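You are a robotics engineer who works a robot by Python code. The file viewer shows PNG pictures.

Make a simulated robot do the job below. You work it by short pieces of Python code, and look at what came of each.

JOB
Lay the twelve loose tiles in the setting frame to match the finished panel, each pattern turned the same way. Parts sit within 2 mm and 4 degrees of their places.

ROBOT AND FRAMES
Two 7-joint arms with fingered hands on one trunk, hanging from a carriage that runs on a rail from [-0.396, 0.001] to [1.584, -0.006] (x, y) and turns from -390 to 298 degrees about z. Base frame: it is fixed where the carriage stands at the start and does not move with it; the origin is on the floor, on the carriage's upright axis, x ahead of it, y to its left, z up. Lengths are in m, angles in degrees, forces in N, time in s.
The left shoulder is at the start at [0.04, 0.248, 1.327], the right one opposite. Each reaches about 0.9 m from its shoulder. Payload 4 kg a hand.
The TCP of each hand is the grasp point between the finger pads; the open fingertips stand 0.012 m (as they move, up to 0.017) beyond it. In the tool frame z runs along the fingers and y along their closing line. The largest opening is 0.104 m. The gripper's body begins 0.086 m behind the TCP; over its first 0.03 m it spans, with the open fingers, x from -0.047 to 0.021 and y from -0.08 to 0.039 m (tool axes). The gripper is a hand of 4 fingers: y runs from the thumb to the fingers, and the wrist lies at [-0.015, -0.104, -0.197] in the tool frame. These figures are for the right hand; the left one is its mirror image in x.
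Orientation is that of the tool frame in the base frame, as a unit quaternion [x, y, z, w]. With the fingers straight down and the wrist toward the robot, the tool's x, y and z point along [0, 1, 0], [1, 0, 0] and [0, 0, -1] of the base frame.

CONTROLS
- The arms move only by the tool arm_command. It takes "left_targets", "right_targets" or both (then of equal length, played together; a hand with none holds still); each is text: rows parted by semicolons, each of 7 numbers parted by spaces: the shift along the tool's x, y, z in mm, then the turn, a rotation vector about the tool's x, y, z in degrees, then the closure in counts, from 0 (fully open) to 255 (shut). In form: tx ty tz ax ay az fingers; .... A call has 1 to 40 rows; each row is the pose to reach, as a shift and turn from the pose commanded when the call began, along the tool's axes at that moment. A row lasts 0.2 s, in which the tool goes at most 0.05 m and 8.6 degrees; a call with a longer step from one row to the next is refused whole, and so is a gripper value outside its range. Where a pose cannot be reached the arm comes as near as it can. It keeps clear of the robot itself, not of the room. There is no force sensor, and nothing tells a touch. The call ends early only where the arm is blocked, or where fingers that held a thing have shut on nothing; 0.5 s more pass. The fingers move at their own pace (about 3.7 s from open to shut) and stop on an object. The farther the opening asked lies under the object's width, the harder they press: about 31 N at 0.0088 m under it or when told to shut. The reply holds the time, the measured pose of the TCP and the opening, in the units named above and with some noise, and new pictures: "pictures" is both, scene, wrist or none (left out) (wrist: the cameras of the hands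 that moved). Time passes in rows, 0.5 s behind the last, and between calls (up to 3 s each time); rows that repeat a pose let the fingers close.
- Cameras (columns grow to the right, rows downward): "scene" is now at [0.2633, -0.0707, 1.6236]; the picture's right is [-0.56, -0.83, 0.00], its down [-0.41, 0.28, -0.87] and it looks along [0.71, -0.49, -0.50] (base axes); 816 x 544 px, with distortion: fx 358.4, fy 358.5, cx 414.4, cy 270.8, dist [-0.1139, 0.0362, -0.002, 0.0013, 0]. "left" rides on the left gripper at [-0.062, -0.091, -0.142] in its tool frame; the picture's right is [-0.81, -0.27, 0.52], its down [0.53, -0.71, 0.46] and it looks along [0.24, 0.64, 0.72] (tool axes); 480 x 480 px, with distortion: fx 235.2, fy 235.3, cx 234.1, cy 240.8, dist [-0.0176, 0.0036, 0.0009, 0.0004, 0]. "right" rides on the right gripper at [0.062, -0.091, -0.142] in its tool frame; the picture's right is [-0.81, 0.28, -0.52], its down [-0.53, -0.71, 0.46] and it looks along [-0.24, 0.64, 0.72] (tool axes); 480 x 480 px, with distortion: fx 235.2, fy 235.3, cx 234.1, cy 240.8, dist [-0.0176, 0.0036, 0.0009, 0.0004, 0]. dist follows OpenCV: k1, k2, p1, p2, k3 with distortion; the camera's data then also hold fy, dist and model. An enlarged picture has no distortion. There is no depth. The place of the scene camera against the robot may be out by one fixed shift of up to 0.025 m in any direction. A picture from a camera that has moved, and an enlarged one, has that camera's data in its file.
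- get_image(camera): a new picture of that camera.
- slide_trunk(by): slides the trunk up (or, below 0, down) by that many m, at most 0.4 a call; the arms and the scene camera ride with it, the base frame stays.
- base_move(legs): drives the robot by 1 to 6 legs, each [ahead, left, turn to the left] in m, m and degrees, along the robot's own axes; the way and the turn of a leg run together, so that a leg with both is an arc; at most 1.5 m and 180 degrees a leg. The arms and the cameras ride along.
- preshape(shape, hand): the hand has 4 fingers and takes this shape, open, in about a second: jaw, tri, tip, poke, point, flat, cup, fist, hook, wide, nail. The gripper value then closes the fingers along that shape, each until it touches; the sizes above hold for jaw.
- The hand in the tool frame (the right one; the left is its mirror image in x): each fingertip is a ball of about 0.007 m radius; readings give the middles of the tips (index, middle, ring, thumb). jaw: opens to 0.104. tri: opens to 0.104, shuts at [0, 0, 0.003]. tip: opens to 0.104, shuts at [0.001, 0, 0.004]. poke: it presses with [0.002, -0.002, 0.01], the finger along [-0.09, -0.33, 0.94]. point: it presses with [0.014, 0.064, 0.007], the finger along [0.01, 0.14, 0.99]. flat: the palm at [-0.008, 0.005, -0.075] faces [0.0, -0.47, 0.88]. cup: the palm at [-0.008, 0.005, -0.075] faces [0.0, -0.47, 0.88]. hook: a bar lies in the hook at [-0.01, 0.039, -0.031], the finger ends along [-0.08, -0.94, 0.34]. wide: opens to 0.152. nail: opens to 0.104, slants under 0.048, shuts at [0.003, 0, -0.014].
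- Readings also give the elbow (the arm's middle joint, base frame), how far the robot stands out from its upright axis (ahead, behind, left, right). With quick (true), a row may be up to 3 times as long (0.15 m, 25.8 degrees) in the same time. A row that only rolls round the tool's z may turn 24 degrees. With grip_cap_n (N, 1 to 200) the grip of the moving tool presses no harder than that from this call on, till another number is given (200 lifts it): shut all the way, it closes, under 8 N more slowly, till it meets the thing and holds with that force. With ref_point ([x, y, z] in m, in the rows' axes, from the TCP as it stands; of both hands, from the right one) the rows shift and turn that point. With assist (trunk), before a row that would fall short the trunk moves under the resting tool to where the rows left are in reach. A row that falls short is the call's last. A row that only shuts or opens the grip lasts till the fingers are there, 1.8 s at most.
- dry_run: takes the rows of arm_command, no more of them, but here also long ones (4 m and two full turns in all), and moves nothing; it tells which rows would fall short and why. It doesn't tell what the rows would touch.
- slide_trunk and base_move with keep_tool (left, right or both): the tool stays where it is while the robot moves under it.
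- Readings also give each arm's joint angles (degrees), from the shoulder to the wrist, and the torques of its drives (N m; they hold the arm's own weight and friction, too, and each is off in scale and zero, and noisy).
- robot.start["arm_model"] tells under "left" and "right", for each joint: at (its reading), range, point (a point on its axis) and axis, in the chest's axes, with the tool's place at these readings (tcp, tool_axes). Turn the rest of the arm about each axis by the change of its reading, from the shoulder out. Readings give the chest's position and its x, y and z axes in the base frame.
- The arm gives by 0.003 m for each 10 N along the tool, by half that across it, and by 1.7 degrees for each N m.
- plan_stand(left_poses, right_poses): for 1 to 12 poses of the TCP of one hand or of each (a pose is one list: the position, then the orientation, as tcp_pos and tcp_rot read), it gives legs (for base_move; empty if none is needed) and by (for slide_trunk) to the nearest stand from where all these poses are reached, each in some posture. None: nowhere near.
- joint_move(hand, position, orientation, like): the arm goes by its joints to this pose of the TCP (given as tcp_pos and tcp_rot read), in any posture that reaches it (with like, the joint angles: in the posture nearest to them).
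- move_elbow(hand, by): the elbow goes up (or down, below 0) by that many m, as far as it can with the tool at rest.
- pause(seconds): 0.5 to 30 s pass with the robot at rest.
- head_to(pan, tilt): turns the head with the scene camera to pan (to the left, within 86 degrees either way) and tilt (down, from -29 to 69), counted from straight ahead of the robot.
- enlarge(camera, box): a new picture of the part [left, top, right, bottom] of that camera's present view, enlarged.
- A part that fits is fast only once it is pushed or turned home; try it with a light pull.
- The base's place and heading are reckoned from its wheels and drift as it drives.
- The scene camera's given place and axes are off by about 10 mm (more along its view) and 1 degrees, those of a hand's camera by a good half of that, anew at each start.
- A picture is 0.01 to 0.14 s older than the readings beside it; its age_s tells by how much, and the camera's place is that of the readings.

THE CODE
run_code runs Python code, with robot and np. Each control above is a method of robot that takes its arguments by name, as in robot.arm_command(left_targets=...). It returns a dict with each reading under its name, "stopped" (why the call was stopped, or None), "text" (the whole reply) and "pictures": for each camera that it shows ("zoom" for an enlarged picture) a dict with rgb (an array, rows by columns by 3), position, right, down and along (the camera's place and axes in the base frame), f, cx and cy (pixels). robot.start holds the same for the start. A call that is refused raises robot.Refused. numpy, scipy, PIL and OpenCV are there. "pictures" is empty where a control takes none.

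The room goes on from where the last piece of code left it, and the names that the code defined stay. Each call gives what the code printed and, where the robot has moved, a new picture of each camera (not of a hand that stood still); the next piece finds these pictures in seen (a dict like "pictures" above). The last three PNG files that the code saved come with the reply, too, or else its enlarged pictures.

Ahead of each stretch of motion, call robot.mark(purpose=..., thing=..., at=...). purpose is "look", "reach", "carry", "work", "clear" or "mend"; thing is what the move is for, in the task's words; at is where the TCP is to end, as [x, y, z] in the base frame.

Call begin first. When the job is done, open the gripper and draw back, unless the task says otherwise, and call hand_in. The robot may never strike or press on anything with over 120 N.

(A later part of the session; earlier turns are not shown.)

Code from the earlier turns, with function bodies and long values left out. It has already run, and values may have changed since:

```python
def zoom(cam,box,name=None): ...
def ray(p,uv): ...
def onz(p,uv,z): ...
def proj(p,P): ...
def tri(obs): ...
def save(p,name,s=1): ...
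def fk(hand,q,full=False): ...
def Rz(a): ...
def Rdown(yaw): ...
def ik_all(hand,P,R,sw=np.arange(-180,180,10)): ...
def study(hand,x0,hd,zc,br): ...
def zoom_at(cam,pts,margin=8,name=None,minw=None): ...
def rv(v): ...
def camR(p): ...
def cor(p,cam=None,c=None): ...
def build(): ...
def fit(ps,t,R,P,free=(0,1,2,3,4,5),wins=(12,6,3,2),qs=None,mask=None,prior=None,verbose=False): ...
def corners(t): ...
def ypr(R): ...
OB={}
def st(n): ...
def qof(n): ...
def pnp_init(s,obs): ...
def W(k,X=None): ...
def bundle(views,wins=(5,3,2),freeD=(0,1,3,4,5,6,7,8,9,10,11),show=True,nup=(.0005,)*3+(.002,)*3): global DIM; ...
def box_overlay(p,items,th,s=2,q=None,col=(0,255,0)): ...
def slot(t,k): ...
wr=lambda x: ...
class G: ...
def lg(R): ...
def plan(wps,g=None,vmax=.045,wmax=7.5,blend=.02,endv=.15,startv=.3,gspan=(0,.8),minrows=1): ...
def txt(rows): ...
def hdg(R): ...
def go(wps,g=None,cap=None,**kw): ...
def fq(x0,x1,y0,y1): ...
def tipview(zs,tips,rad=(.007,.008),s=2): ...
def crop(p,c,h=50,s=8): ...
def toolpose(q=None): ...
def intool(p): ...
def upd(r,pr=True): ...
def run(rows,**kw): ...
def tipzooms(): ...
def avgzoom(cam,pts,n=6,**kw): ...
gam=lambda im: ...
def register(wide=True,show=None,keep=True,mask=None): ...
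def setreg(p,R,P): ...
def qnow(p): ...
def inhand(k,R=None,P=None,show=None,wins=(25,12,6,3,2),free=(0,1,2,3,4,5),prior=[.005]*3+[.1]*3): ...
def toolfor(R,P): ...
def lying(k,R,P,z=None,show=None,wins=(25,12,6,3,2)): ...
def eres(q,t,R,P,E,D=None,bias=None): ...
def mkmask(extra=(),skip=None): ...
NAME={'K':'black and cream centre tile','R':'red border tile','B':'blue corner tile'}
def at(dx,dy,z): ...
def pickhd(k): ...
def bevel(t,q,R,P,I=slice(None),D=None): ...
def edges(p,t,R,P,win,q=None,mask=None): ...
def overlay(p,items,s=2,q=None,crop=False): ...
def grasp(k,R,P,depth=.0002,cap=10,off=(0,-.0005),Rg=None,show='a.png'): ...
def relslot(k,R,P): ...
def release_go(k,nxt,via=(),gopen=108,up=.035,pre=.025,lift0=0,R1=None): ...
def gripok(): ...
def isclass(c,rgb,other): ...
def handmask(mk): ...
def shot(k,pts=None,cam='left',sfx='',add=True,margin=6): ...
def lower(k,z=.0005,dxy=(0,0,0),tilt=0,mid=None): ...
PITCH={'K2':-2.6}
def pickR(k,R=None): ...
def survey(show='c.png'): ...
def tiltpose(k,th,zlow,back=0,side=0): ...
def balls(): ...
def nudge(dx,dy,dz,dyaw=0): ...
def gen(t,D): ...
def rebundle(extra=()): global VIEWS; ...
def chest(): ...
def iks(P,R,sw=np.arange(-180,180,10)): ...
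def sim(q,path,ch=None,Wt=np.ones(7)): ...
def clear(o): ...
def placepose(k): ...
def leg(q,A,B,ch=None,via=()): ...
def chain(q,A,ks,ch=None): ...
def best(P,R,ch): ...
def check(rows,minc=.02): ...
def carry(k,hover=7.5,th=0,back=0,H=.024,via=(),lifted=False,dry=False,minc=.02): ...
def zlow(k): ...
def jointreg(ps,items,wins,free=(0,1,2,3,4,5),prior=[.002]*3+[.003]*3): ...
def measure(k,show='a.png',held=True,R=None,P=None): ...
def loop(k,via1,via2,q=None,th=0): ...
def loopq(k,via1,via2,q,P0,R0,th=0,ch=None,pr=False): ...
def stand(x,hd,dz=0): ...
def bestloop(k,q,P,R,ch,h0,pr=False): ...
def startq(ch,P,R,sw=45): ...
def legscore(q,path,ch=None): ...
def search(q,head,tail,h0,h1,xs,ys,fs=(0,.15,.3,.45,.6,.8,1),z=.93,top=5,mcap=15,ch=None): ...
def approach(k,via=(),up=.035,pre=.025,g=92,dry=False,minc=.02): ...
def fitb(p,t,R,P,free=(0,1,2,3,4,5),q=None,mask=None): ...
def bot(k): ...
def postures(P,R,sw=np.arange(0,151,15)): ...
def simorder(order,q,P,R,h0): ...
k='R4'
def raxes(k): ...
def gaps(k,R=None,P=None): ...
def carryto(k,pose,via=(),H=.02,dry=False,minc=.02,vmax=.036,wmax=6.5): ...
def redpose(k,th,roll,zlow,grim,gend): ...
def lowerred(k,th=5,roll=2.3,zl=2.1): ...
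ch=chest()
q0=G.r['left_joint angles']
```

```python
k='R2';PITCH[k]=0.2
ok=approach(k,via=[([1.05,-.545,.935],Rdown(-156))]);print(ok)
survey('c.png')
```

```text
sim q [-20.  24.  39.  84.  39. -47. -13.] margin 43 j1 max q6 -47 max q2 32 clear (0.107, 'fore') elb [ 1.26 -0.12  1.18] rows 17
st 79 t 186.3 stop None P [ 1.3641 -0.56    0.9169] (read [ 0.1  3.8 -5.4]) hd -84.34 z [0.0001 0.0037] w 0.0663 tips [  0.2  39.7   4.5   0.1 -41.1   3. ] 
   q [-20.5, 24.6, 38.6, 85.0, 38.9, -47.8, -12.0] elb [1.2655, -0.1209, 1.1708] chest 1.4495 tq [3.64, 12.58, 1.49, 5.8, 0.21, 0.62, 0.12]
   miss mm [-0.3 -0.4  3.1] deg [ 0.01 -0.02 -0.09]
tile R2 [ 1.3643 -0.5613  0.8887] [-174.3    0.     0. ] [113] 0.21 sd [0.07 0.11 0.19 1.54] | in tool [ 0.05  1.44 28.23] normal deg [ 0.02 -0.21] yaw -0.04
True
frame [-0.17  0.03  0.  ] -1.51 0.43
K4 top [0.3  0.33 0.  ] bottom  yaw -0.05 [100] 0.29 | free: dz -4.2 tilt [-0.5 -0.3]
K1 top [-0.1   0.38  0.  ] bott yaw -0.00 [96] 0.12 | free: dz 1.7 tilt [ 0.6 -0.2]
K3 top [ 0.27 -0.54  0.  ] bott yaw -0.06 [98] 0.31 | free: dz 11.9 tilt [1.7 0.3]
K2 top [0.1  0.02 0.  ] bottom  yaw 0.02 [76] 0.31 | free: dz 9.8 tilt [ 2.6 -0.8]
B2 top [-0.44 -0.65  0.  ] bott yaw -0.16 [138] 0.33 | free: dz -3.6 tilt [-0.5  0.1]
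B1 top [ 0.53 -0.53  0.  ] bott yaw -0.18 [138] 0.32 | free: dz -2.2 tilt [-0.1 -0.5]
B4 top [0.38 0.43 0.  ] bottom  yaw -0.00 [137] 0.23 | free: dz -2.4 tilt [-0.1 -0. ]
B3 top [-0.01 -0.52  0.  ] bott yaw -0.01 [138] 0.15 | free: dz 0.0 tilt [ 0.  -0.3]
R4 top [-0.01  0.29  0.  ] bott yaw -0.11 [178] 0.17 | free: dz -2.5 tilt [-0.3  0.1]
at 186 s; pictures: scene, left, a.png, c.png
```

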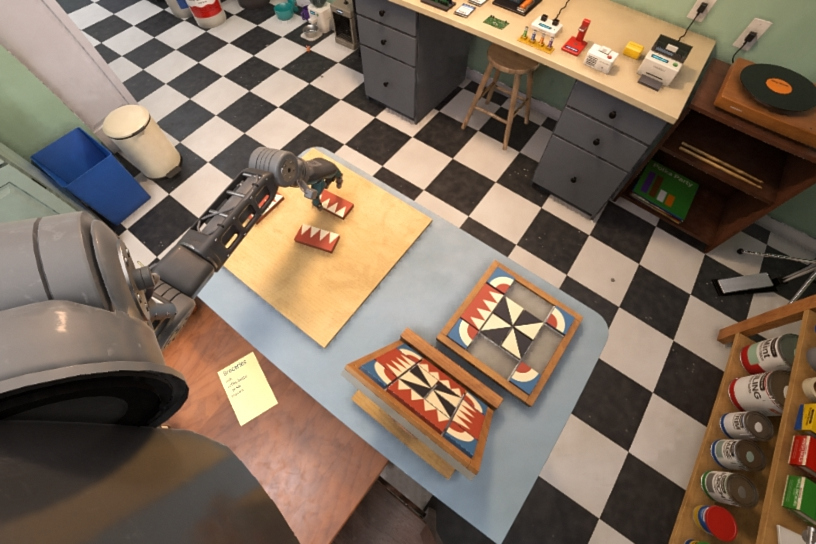

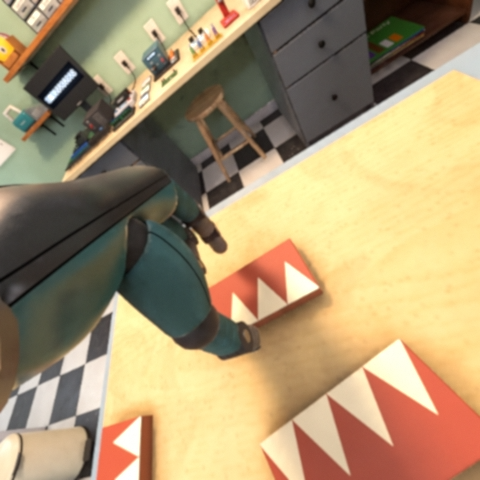

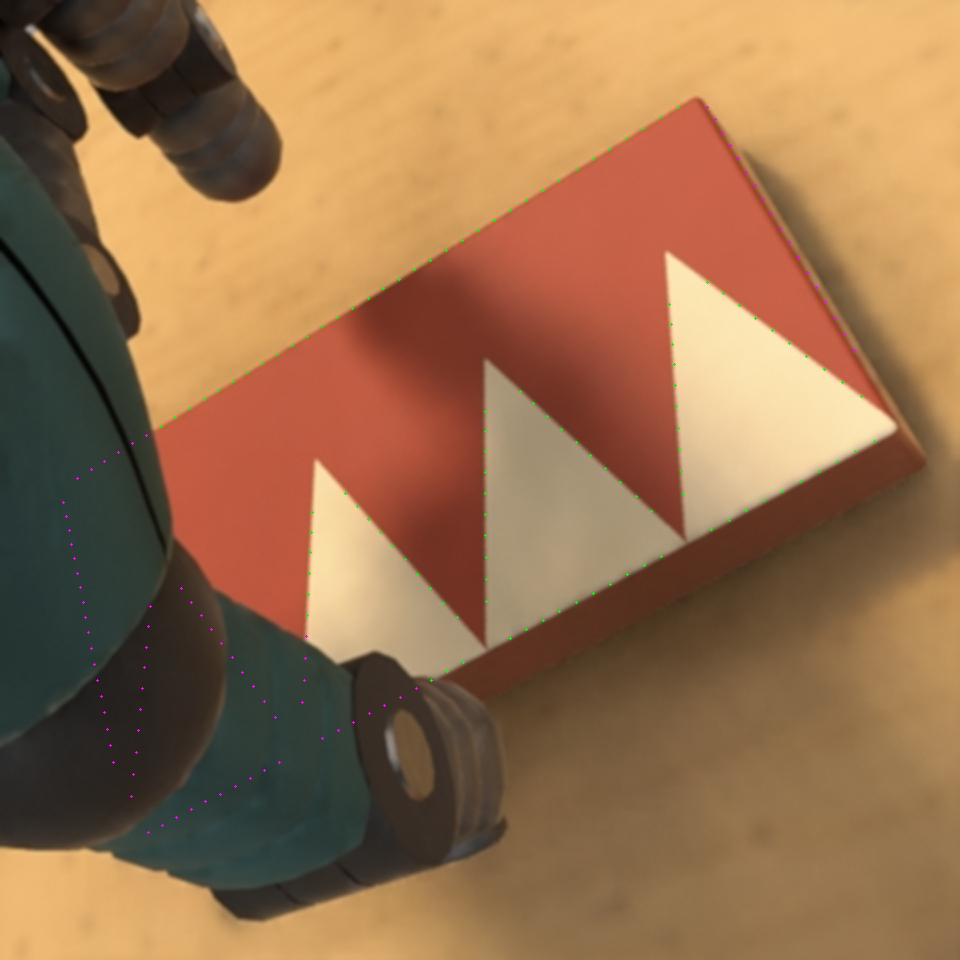

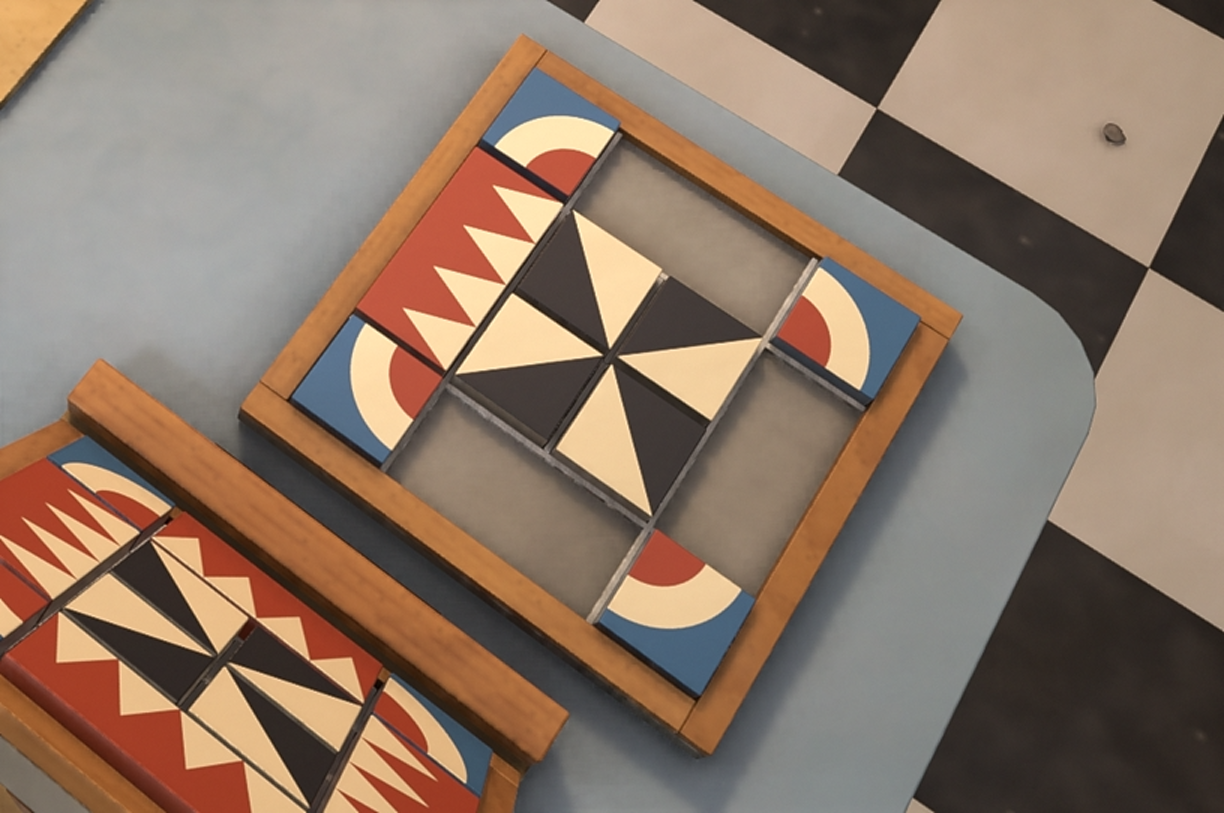

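```python
upd(robot.move_elbow(hand='left',by=.125))
G.tR,G.tP=lying(k,G.tR,G.tP)
def pickred(k):
    grasp(k,G.tR,G.tP,depth=-.0002,off=(0,-.0015),show='b.png')
    if gripok() and G.hP[2]<.0015:
        z0=G.hP[2];robot.mark(purpose='carry',thing=NAME['R'],at=toolfor(*redpose(k,5,2.3,2,0,0))[0].tolist())
        return True
    return False
if pickred(k):
    for h in (-120,-135,-150):
        carryto(k,redpose(k,5,2.3,11,1.2,.6),via=[(G.P+[0,0,.035],G.R),([1.05,-.545,.935],Rdown(h))],dry=True)
    Pe,Re=toolfor(*redpose(k,5,2.3,2,0,0));print(((G.tips@Re.T+Pe-OB['F'][1])@OB['F'][0]*1000).round(1))
```

```text
st 80 t 187.9 stop None P [ 1.3638 -0.56    0.9169] (read [ 0.2  3.8 -5.5]) hd -84.38 z [0.0009 0.0038] w 0.0663 tips [  0.2  39.7   4.5   0.1 -41.1   3. ] 
   q [-40.9, 55.9, 15.4, 85.1, 44.3, -25.3, 28.6] elb [1.3836, -0.1536, 1.2954] chest 1.4491 tq [3.1, 12.99, 4.33, 1.46, 0.14, 0.64, 0.04]
tile R2 [ 1.3643 -0.5613  0.8887] [-174.31    0.      0.  ] [113] 0.25 sd [0.07 0.11 0.19 1.54] | in tool [ 0.28  1.49 28.16] normal deg [ 0.07 -0.21] yaw -0.07
st 81 t 190.8 stop None P [ 1.3647 -0.5622  0.8863] (read [-1.   1.7 -4.5]) hd -84.32 z [0.0028 0.0057] w 0.0449 tips [ -1.   27.7   3.8   0.6 -32.5   2.4] 
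   q [-34.1, 54.6, 8.8, 78.9, 44.6, -22.5, 26.3] elb [1.3717, -0.1641, 1.2786] chest 1.4492 tq [4.16, 15.26, 3.91, 2.16, 0.15, 0.7, 0.09]
   miss mm [ 0.3  0.7 -2.6] deg [ 0.13 -0.18 -0.01]
tile R2 [ 1.3637 -0.5603  0.8879] [-174.86   -0.13    0.02] [100] 0.18 sd [0.12 0.14 0.24 3.6  5.52 3.21] | in tool [-0.74 -1.98 -1.53] normal deg [ 0.22 -0.44] yaw 0.54
last rows [[30.5, -0.6, 20.7], [7.7, -0.1, 19.7], [0.1, -0.0, 7.6], [0.0, -0.0, 2.5], [0.0, -0.0, 0.0]]
sim q [ 34.  17. -51.  65.  57. -53. -44.] margin 26 j1 max q6 -23 max q2 56 clear (0.098, 'upper') elb [ 1.09 -0.34  1.2 ] rows 24
last rows [[33.8, -0.6, 20.8], [8.7, -0.2, 19.8], [0.1, -0.0, 7.9], [0.0, -0.0, 2.6], [0.0, -0.0, 0.0]]
sim q [ 34.  18. -51.  65.  57. -53. -44.] margin 26 j1 max q6 -23 max q2 62 clear (0.099, 'upper') elb [ 1.09 -0.34  1.21] rows 23
last rows [[35.0, -0.6, 20.8], [9.3, -0.2, 19.9], [0.1, -0.0, 8.0], [0.0, -0.0, 2.7], [0.0, -0.0, 0.0]]
sim q [ 35.  18. -52.  65.  57. -52. -44.] margin 25 j1 max q6 -17 max q2 72 clear (0.101, 'upper') elb [ 1.09 -0.34  1.21] rows 24
[[-111.6    0.9   12.1]
 [ -51.8   -0.1   19.2]]
at 191 s; pictures: scene, left, b.png
```

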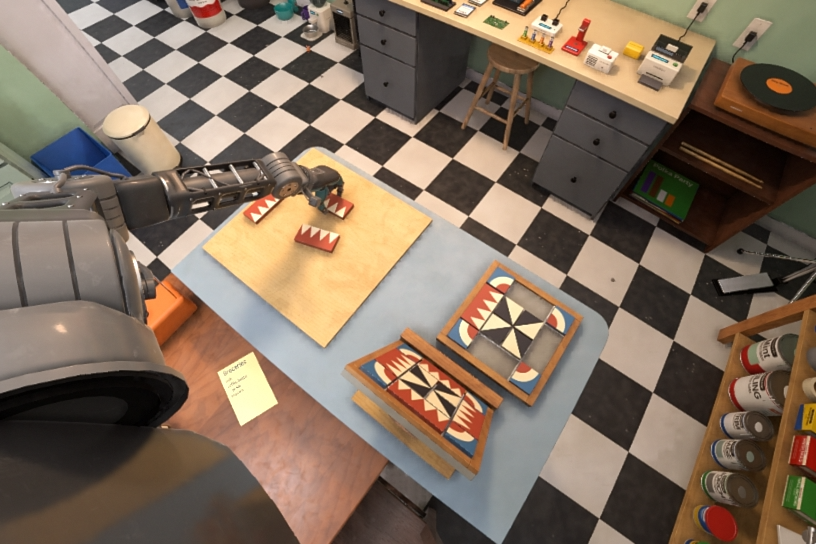

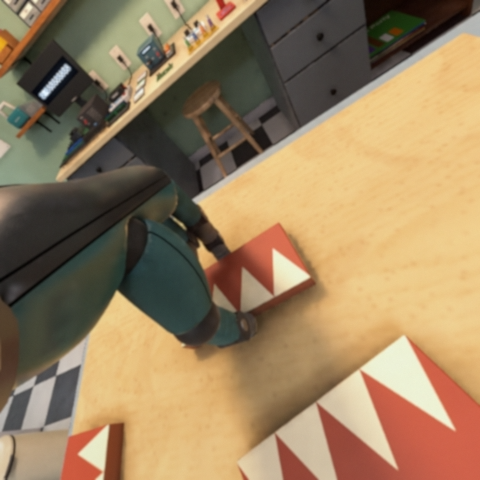

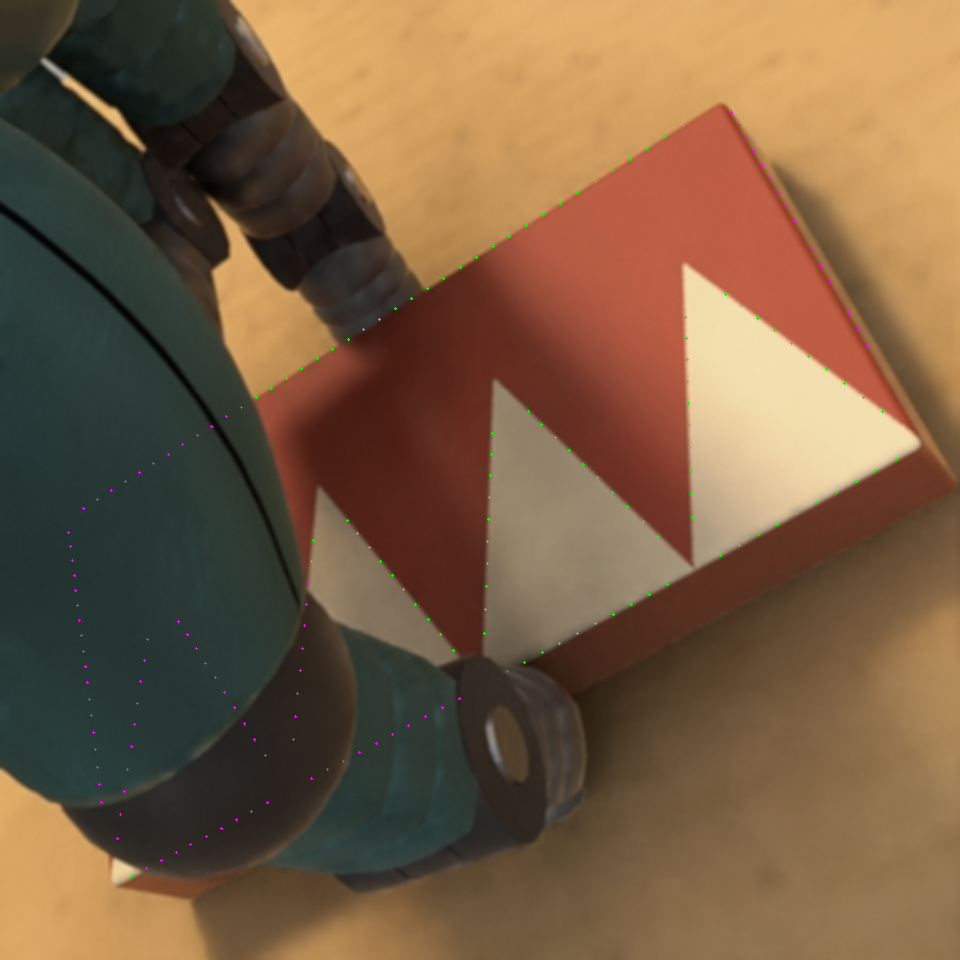

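```python
if carryto(k,redpose(k,5,3.3,11,1.2,.6),via=[(G.P+[0,0,.037],G.R),([1.05,-.545,.935],Rdown(-130))]):
    measure(k);balls();gaps(k)
    Pe,Re=toolfor(*redpose(k,5,3.3,3,0,0));print(((G.tips@Re.T+Pe-OB['F'][1])@OB['F'][0]*1000).round(1))
```

```text
last rows [[34.1, -0.6, 20.7], [8.8, -0.2, 19.8], [0.1, -0.0, 7.9], [0.0, -0.0, 2.6], [0.0, 0.0, 0.0]]
sim q [ 34.  18. -51.  66.  56. -52. -43.] margin 25 j1 max q6 -23 max q2 59 clear (0.099, 'upper') elb [ 1.09 -0.34  1.2 ] rows 23
st 82 t 195.9 stop None P [ 0.7311 -0.5391  0.9083] (read [-0.9  1.7 -3.1]) hd 178.91 z [ 0.0933 -0.0648] w 0.0412 tips [  0.   27.5   3.9   0.6 -32.5   2.4] 
   q [34.0, 18.5, -51.9, 67.2, 55.8, -52.6, -42.4] elb [1.0944, -0.3404, 1.1997] chest 1.4496 tq [16.77, -0.3, 2.19, 5.33, 0.48, 0.63, 0.04]
   miss mm [ 0.3 -0.1 -0.1] deg [-0.04 -0.03 -0.14]
reg hand [-0.2  0.1 -1.3] [-1.52  0.05 -0.03] {'F': 184, 'K': 607, 'B': 502, 'R': 0} 0.45 sd [0.04 0.04 0.11 0.69 1.57 0.59] scene [-0.12  0.01  0.  ] -1.52 {'F': 191, 'K': 342, 'B': 402, 'R': 186} 0.36
 hand  top [-0.64  0.57 16.81] bottom [ 0.64 -0.33] yaw 0.01 tilt(x,y) [-3.69 -5.25] z 11.3..22.5 [82] 0.19 | in tool [-0.59 -1.77 -0.94] [-0.06 -0.18]
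 scene top [-0.97  0.36 16.81] bottom [ 0.31 -0.54] yaw 0.14 tilt(x,y) [-3.68 -5.26] z 11.3..22.5 [71] 0.16
 ball centres in frame [[-110.3, -0.5, 23.3], [-50.7, -0.6, 30.5]] bottoms [16.6 22.8]
 (side gap,end gap,z) {'rim/low': (1.32, 1.22, 11.3), 'rim/high': (1.04, 0.19, 17.9), 'in/low': (0.09, 1.06, 15.8), 'in/high': (0.37, 0.35, 22.5)}
[[-111.3    0.6   14.7]
 [ -51.7    0.3   21.6]]
at 196 s; pictures: scene, left, a.png
```

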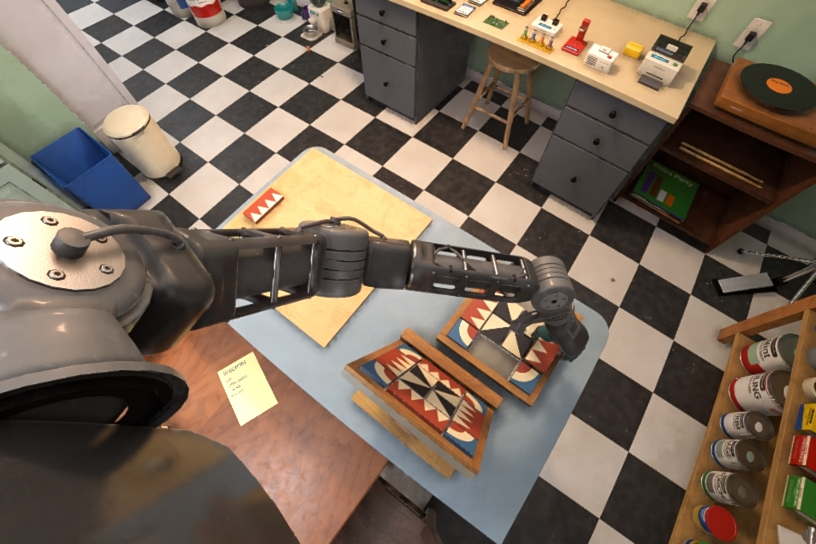

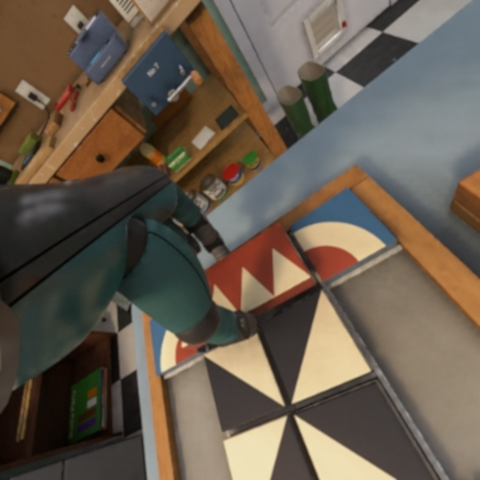

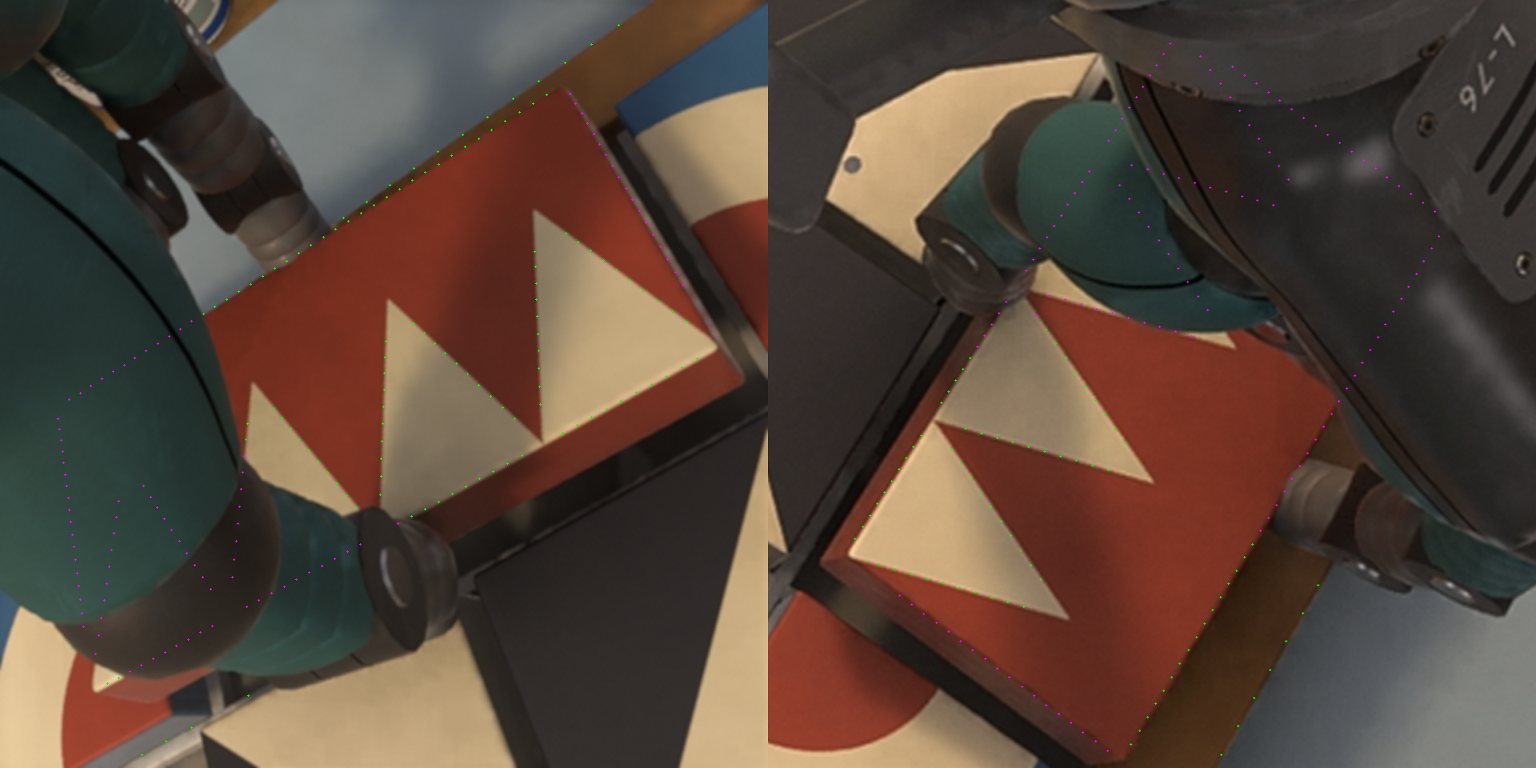

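```python
def lowerred(k,th=5,roll=2.3,zl=2.1):
    go([toolfor(*redpose(k,th,roll,8.3,1.1,.7)),toolfor(*redpose(k,th,roll,zl+1,.5,.5)),toolfor(*redpose(k,th,roll,zl,.1,.4))],vmax=.003,blend=0,startv=.5,endv=.3)
    measure(k);balls();return gaps(k)
def fine(g,m=.2): return min(g['in/low'][0],g['in/high'][0],g['rim/high'][1],g['in/high'][1])>m+.05 and min(g['rim/high'][0],g['in/low'][1])>m-.1 and g['rim/low'][2]<4
g=lowerred(k,5,3.3,3.0)
if fine(g): print(release_go(k,None,gopen=114));gaps(k)
```

```text
st 83 t 197.0 stop None P [ 0.7295 -0.5381  0.9014] (read [ 0.2 -0.1 -4.1]) hd 178.85 z [ 0.0876 -0.0595] w 0.0413 tips [  0.   27.5   3.9   0.6 -32.5   2.4] 
   q [33.9, 17.7, -51.7, 65.3, 56.8, -51.7, -44.0] elb [1.0907, -0.3423, 1.1966] chest 1.4496 tq [16.06, 0.71, 1.76, 5.63, 0.58, 0.47, 0.07]
   miss mm [-0.9  0.4  0.5] deg [-0.04  0.06  0.11]
reg hand [-0.8  1.3 -0.9] [-1.57 -0.02 -0.05] {'F': 195, 'K': 559, 'B': 540, 'R': 0} 0.44 sd [0.04 0.04 0.1  0.66 1.47 0.57] scene [-0.14 -0.    0.  ] -1.5 {'F': 190, 'K': 328, 'B': 405, 'R': 169} 0.35
 hand  top [-1.34  0.24  9.66] bottom [-0.14 -0.54] yaw -0.07 tilt(x,y) [-3.22 -4.91] z 4.7..14.8 [82] 0.22 | in tool [-0.62 -2.   -0.95] [ 0.04 -0.17]
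 scene top [-1.67  0.17  9.66] bottom [-0.47 -0.61] yaw 0.04 tilt(x,y) [-3.22 -4.91] z 4.7..14.8 [70] 0.18
 ball centres in frame [[-111.3, -0.9, 16.3], [-51.6, -0.9, 23.1]] bottoms [ 9.6 15.4]
 (side gap,end gap,z) {'rim/low': (0.34, 1.29, 4.7), 'rim/high': (0.2, 0.07, 10.5), 'in/low': (0.81, 1.23, 9.0), 'in/high': (1.18, 0.14, 14.8)}
at 197 s; pictures: scene, left, a.png
```

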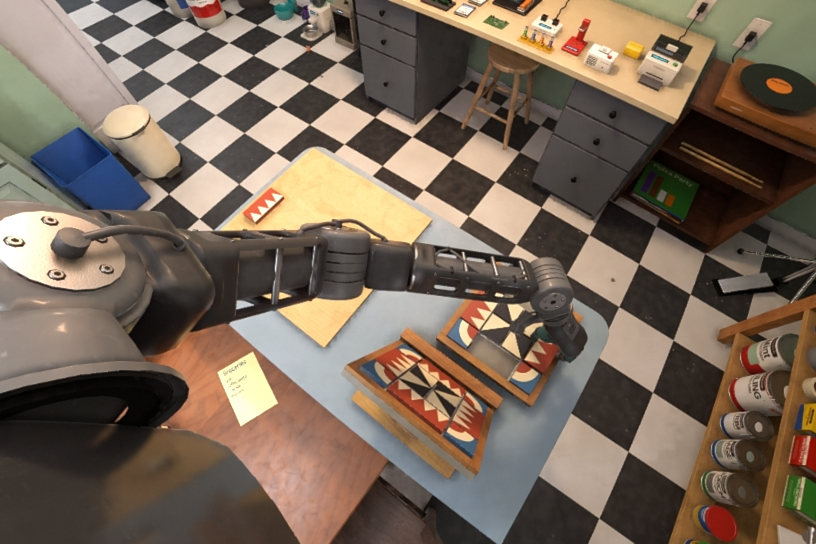

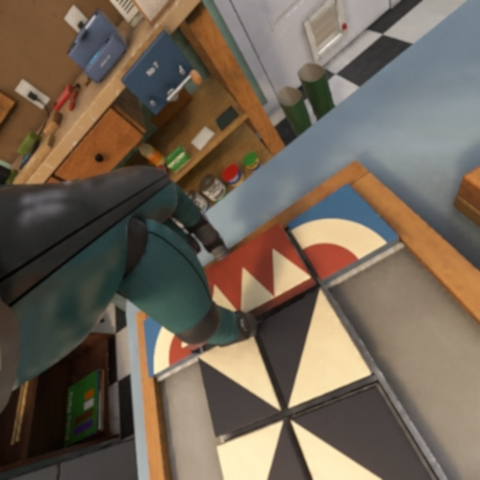

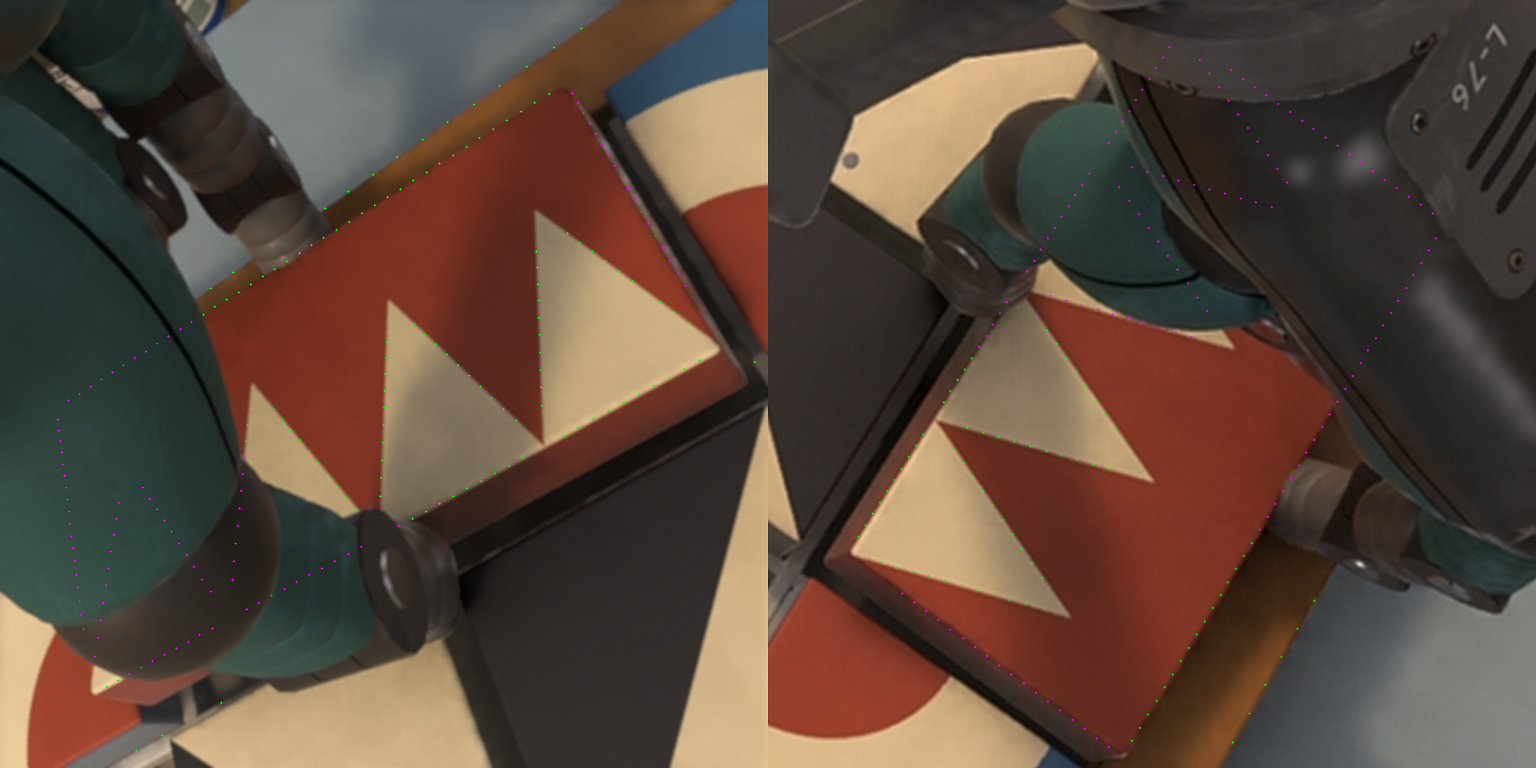

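```python
nudge(.1,.8,-1.5,0);measure(k);balls();g=gaps(k)
if fine(g): print(release_go(k,None,gopen=114));gaps(k)
```

```text
st 84 t 197.4 stop None P [ 0.7292 -0.538   0.9012] (read [ 0.1 -0.  -4.1]) hd 178.86 z [ 0.0859 -0.0609] w 0.0416 tips [  0.3  27.1   4.2   0.6 -32.5   2.4] 
   q [33.8, 17.7, -51.7, 65.3, 56.7, -51.5, -44.0] elb [1.0928, -0.3395, 1.1971] chest 1.4497 tq [14.01, 0.52, 0.84, 4.6, 0.5, 0.23, 0.09]
   miss mm [-1.3  0.7  0.2] deg [-0.09  0.05 -0.05]
reg hand [-0.7  1.2 -1. ] [-1.56 -0.02 -0.03] {'F': 194, 'K': 568, 'B': 540, 'R': 0} 0.47 sd [0.04 0.04 0.1  0.66 1.45 0.56] scene [-0.2  -0.02  0.  ] -1.51 {'F': 188, 'K': 329, 'B': 406, 'R': 170} 0.33
 hand  top [-1.41  0.3   9.48] bottom [-0.3  -0.49] yaw -0.22 tilt(x,y) [-3.24 -4.58] z 4.6..14.5 [82] 0.23 | in tool [-0.53 -2.32 -1.  ] [ 0.09 -0.42]
 scene top [-1.75  0.2   9.48] bottom [-0.63 -0.59] yaw -0.14 tilt(x,y) [-3.24 -4.59] z 4.6..14.5 [70] 0.19
 ball centres in frame [[-111.3, -1.0, 15.8], [-52.0, -0.8, 22.8]] bottoms [ 9.1 15.1]
 (side gap,end gap,z) {'rim/low': (0.31, 1.18, 4.6), 'rim/high': (-0.1, 0.18, 10.5), 'in/low': (0.83, 1.26, 8.6), 'in/high': (1.46, 0.1, 14.5)}
at 197 s; pictures: scene, a.png
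```

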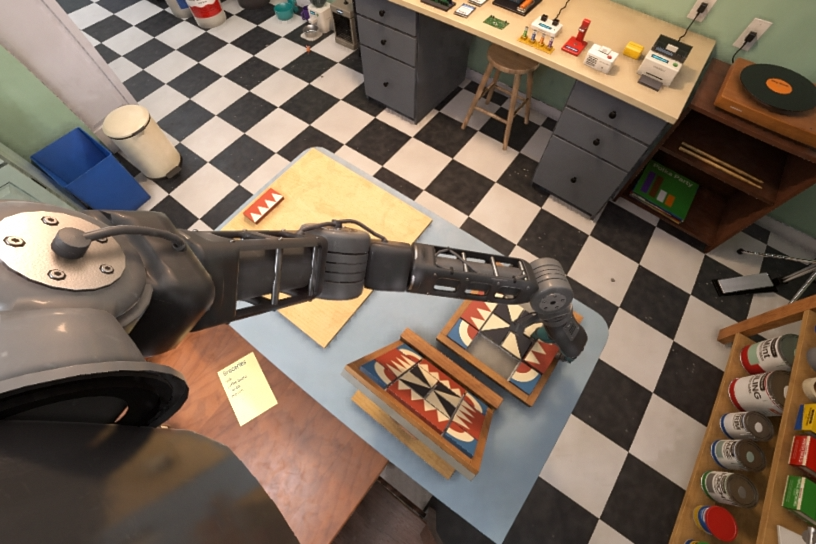

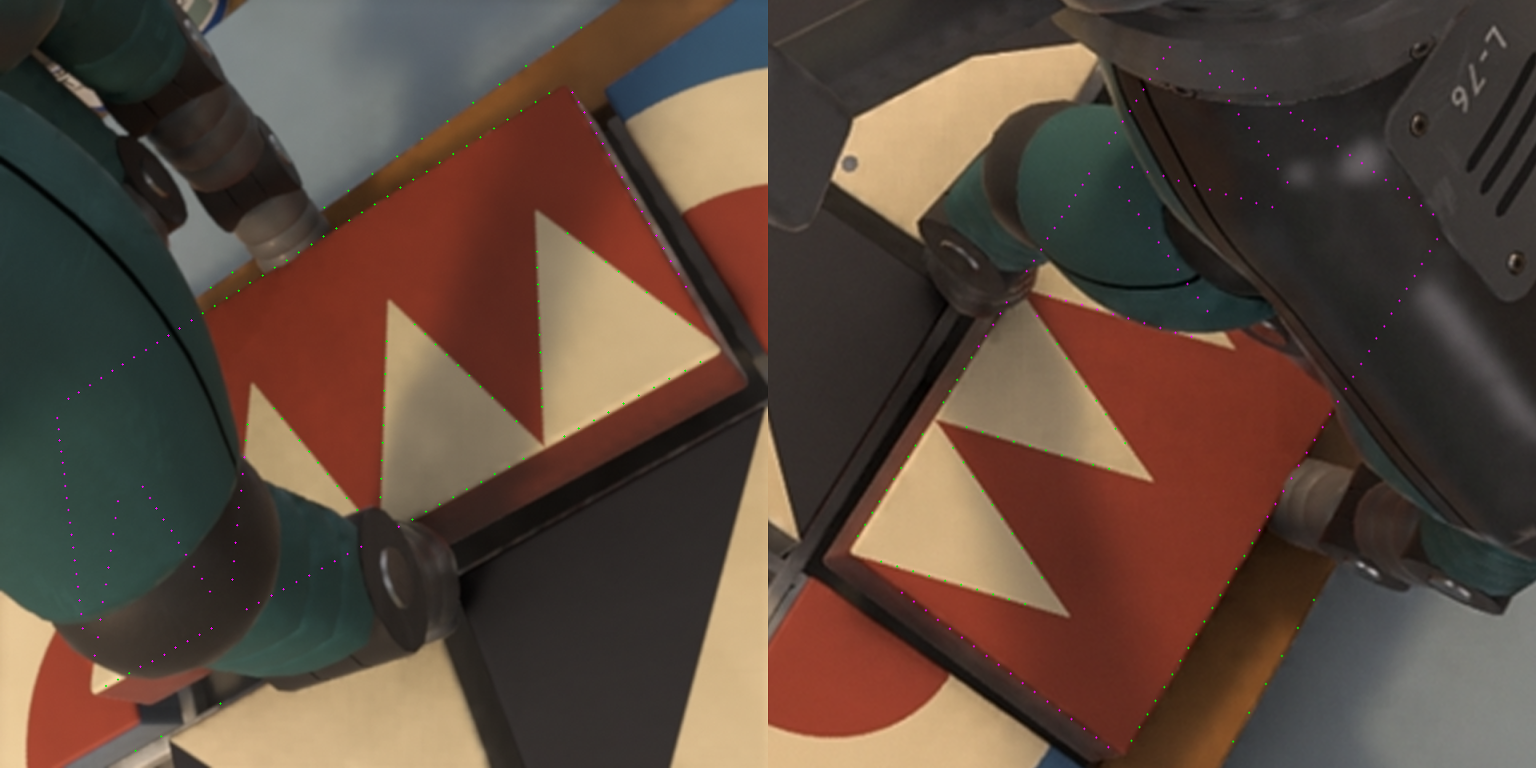

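```python
nudge(0,.3,2.0,.05);measure(k);balls();g=gaps(k)
```

```text
st 85 t 198.0 stop None P [ 0.7298 -0.5367  0.9019] (read [-1.2 -0.2 -4.8]) hd 178.84 z [ 0.0886 -0.0587] w 0.0416 tips [  0.3  27.1   4.2   0.6 -32.5   2.4] 
   q [33.8, 17.8, -51.7, 65.6, 56.6, -51.7, -43.8] elb [1.0896, -0.3377, 1.1971] chest 1.4496 tq [16.22, -0.31, 1.53, 4.66, 0.51, 0.26, 0.04]
   miss mm [-0.2  2.3 -2.3] deg [ 0.11 -0.18 -0.11]
reg hand [-0.4  1.2 -0.2] [-1.56  0.05 -0.1 ] {'F': 196, 'K': 544, 'B': 551, 'R': 0} 0.4 sd [0.04 0.04 0.1  0.66 1.45 0.57] scene [-0.17  0.12  0.  ] -1.54 {'F': 185, 'K': 321, 'B': 406, 'R': 169} 0.38
 hand  top [-1.31  1.58  9.52] bottom [-0.19  0.75] yaw -0.08 tilt(x,y) [-3.42 -4.63] z 4.5..14.7 [82] 0.24 | in tool [-0.54 -2.21 -0.98] [-0.15 -0.45]
 scene top [-1.62  1.52  9.52] bottom [-0.49  0.69] yaw 0.09 tilt(x,y) [-3.41 -4.63] z 4.5..14.7 [70] 0.21
 ball centres in frame [[-111.0, 0.2, 15.8], [-51.8, 0.5, 22.9]] bottoms [ 9.1 15.2]
 (side gap,end gap,z) {'rim/low': (0.3, 0.0, 4.5), 'rim/high': (0.14, 1.38, 10.7), 'in/low': (0.83, -0.05, 8.5), 'in/high': (1.22, 1.43, 14.7)}
at 198 s; pictures: scene, a.png
```

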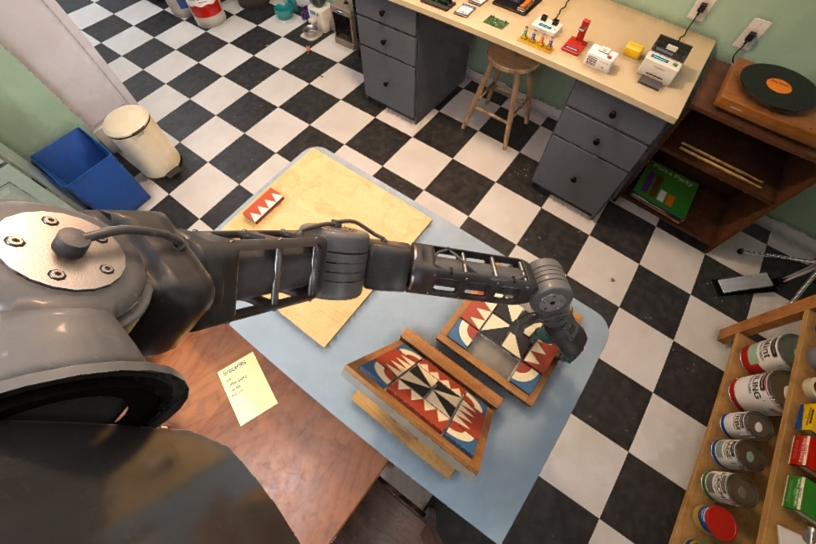

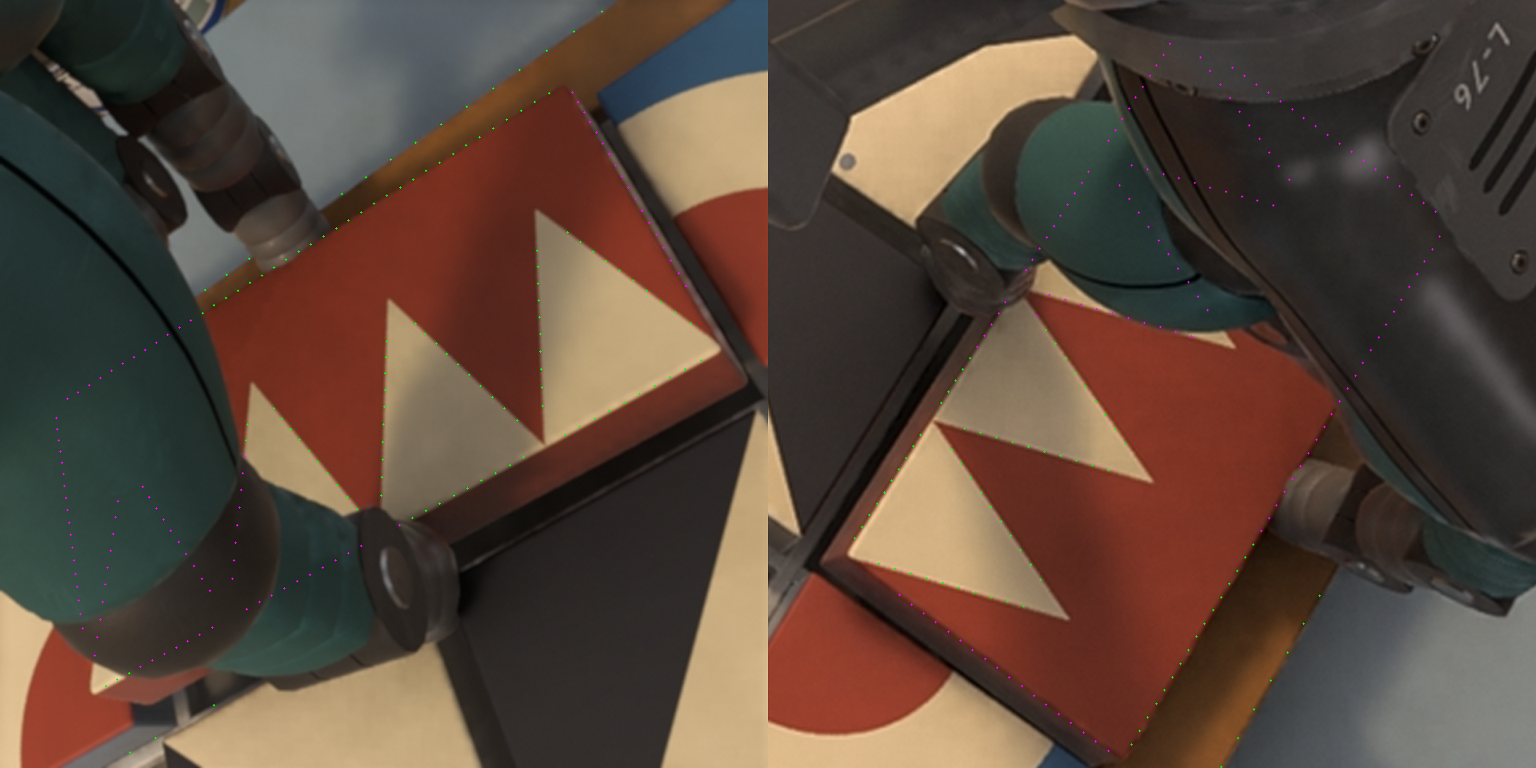

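```python
nudge(0,-.75,.2,0);measure(k);balls();g=gaps(k)
def fine(g,m=.2): return min(g['in/low'][0],g['in/high'][0],g['rim/high'][1],g['in/high'][1])>m+.05 and g['rim/high'][0]>.1 and min(g['rim/low'][1],g['in/low'][1])>(.3 if g['rim/low'][2]>3 else .1) and g['rim/low'][2]<5.5
if fine(g): print(release_go(k,None,gopen=114));gaps(k)
```

```text
st 86 t 198.3 stop None P [ 0.7298 -0.5369  0.902 ] (read [-1.2 -0.1 -4.8]) hd 178.83 z [ 0.0885 -0.0582] w 0.0417 tips [  0.3  27.1   4.2   0.6 -32.5   2.4] 
   q [33.8, 17.8, -51.7, 65.5, 56.6, -51.7, -43.8] elb [1.0896, -0.3377, 1.1971] chest 1.4496 tq [16.44, 0.02, 1.67, 4.68, 0.46, 0.35, 0.01]
   miss mm [-0.4  1.9 -0.5] deg [ 0.07 -0.1  -0.04]
reg hand [-0.4  1.2 -0.2] [-1.56  0.03 -0.1 ] {'F': 196, 'K': 538, 'B': 550, 'R': 0} 0.39 sd [0.04 0.04 0.1  0.66 1.44 0.57] scene [-0.16  0.11  0.  ] -1.55 {'F': 190, 'K': 325, 'B': 407, 'R': 168} 0.39
 hand  top [-1.34  1.5   9.53] bottom [-0.21  0.67] yaw -0.10 tilt(x,y) [-3.42 -4.62] z 4.5..14.7 [82] 0.26 | in tool [-0.61 -2.2  -0.97] [-0.18 -0.45]
 scene top [-1.61  1.4   9.53] bottom [-0.49  0.57] yaw 0.09 tilt(x,y) [-3.41 -4.63] z 4.5..14.7 [70] 0.22
 ball centres in frame [[-111.1, 0.1, 15.9], [-51.8, 0.3, 22.9]] bottoms [ 9.2 15.2]
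 (side gap,end gap,z) {'rim/low': (0.31, 0.09, 4.5), 'rim/high': (0.12, 1.29, 10.7), 'in/low': (0.82, 0.06, 8.5), 'in/high': (1.24, 1.33, 14.7)}
at 198 s; pictures: scene, a.png
```

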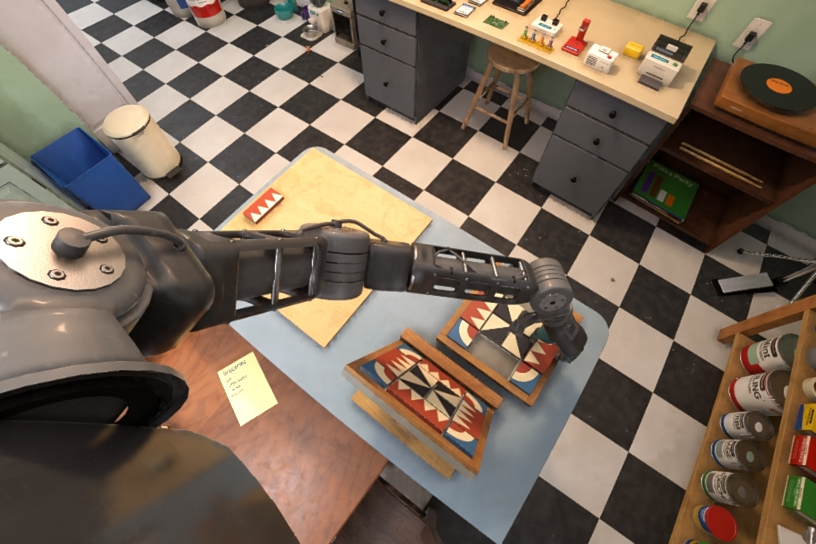

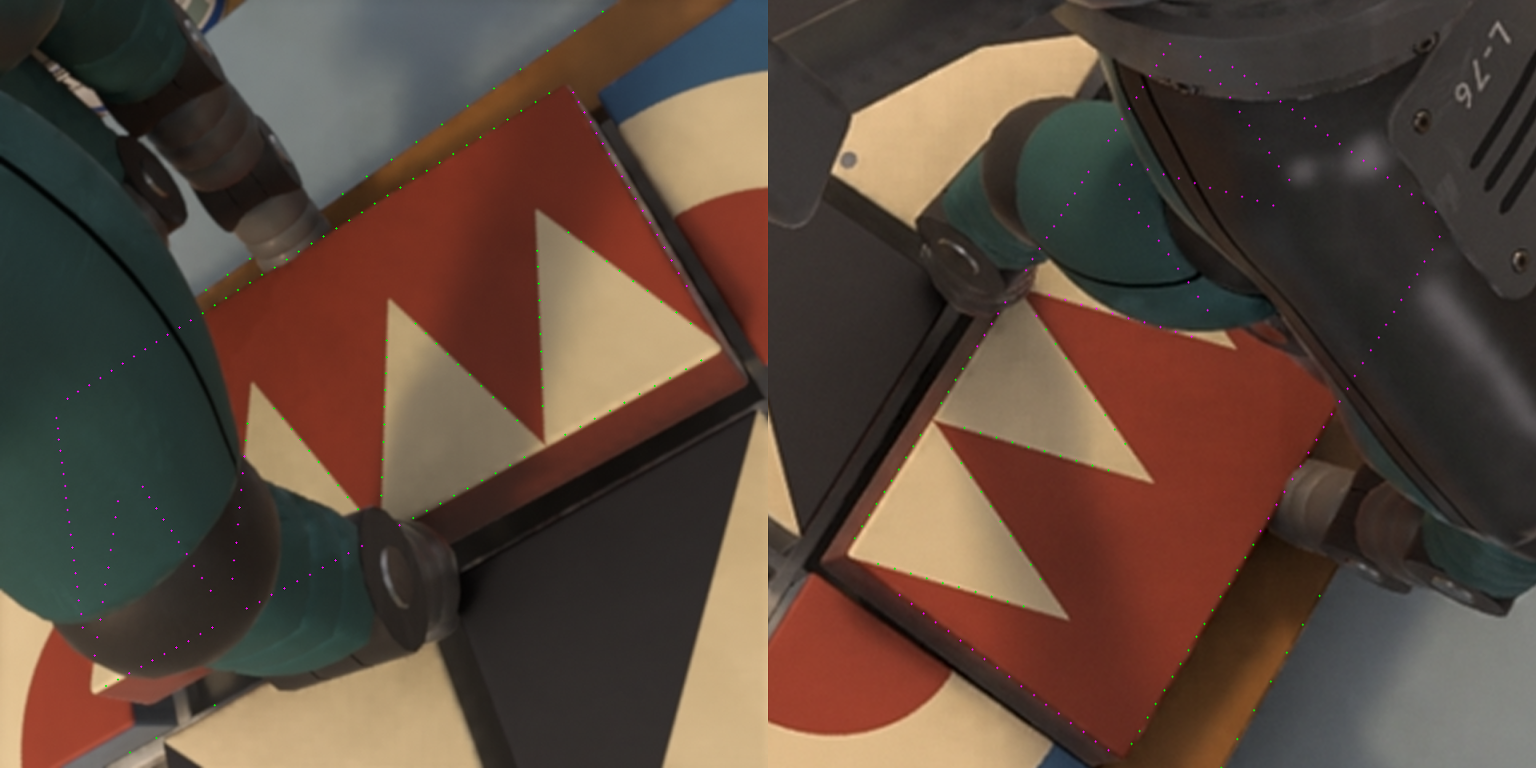

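```python
nudge(.1,-.8,.1,0);measure(k);balls();g=gaps(k)
if fine(g): print(release_go(k,None,gopen=114));gaps(k)
```

```text
st 87 t 199.0 stop None P [ 0.7307 -0.5385  0.903 ] (read [-0.1  1.  -6.8]) hd 178.85 z [ 0.0885 -0.0575] w 0.0417 tips [  0.3  27.1   4.2   0.6 -32.5   2.4] 
   q [33.8, 17.8, -51.7, 65.5, 56.7, -51.8, -43.9] elb [1.0928, -0.3415, 1.1959] chest 1.4496 tq [17.5, -0.22, 1.75, 5.12, 0.56, 0.64, 0.0]
   miss mm [0.4 0.5 0.6] deg [ 0.07 -0.09 -0.03]
reg hand [-0.5  0.2  0.6] [-1.54  0.05 -0.03] {'F': 197, 'K': 542, 'B': 543, 'R': 0} 0.4 sd [0.04 0.04 0.1  0.66 1.45 0.57] scene [-0.12  0.09  0.  ] -1.53 {'F': 191, 'K': 331, 'B': 412, 'R': 172} 0.36
 hand  top [-0.35  0.96  9.75] bottom [0.79 0.19] yaw -0.11 tilt(x,y) [-3.17 -4.69] z 4.9..14.7 [82] 0.22 | in tool [-0.62 -2.19 -0.97] [ 0.04 -0.44]
 scene top [-0.68  0.88  9.75] bottom [0.46 0.11] yaw -0.00 tilt(x,y) [-3.17 -4.69] z 4.9..14.7 [70] 0.18
 ball centres in frame [[-110.0, -0.4, 16.0], [-50.8, -0.2, 23.2]] bottoms [ 9.3 15.5]
 (side gap,end gap,z) {'rim/low': (1.31, 0.54, 4.9), 'rim/high': (1.1, 0.82, 10.6), 'in/low': (-0.16, 0.52, 9.0), 'in/high': (0.27, 0.84, 14.7)}
at 199 s; pictures: scene, a.png
```

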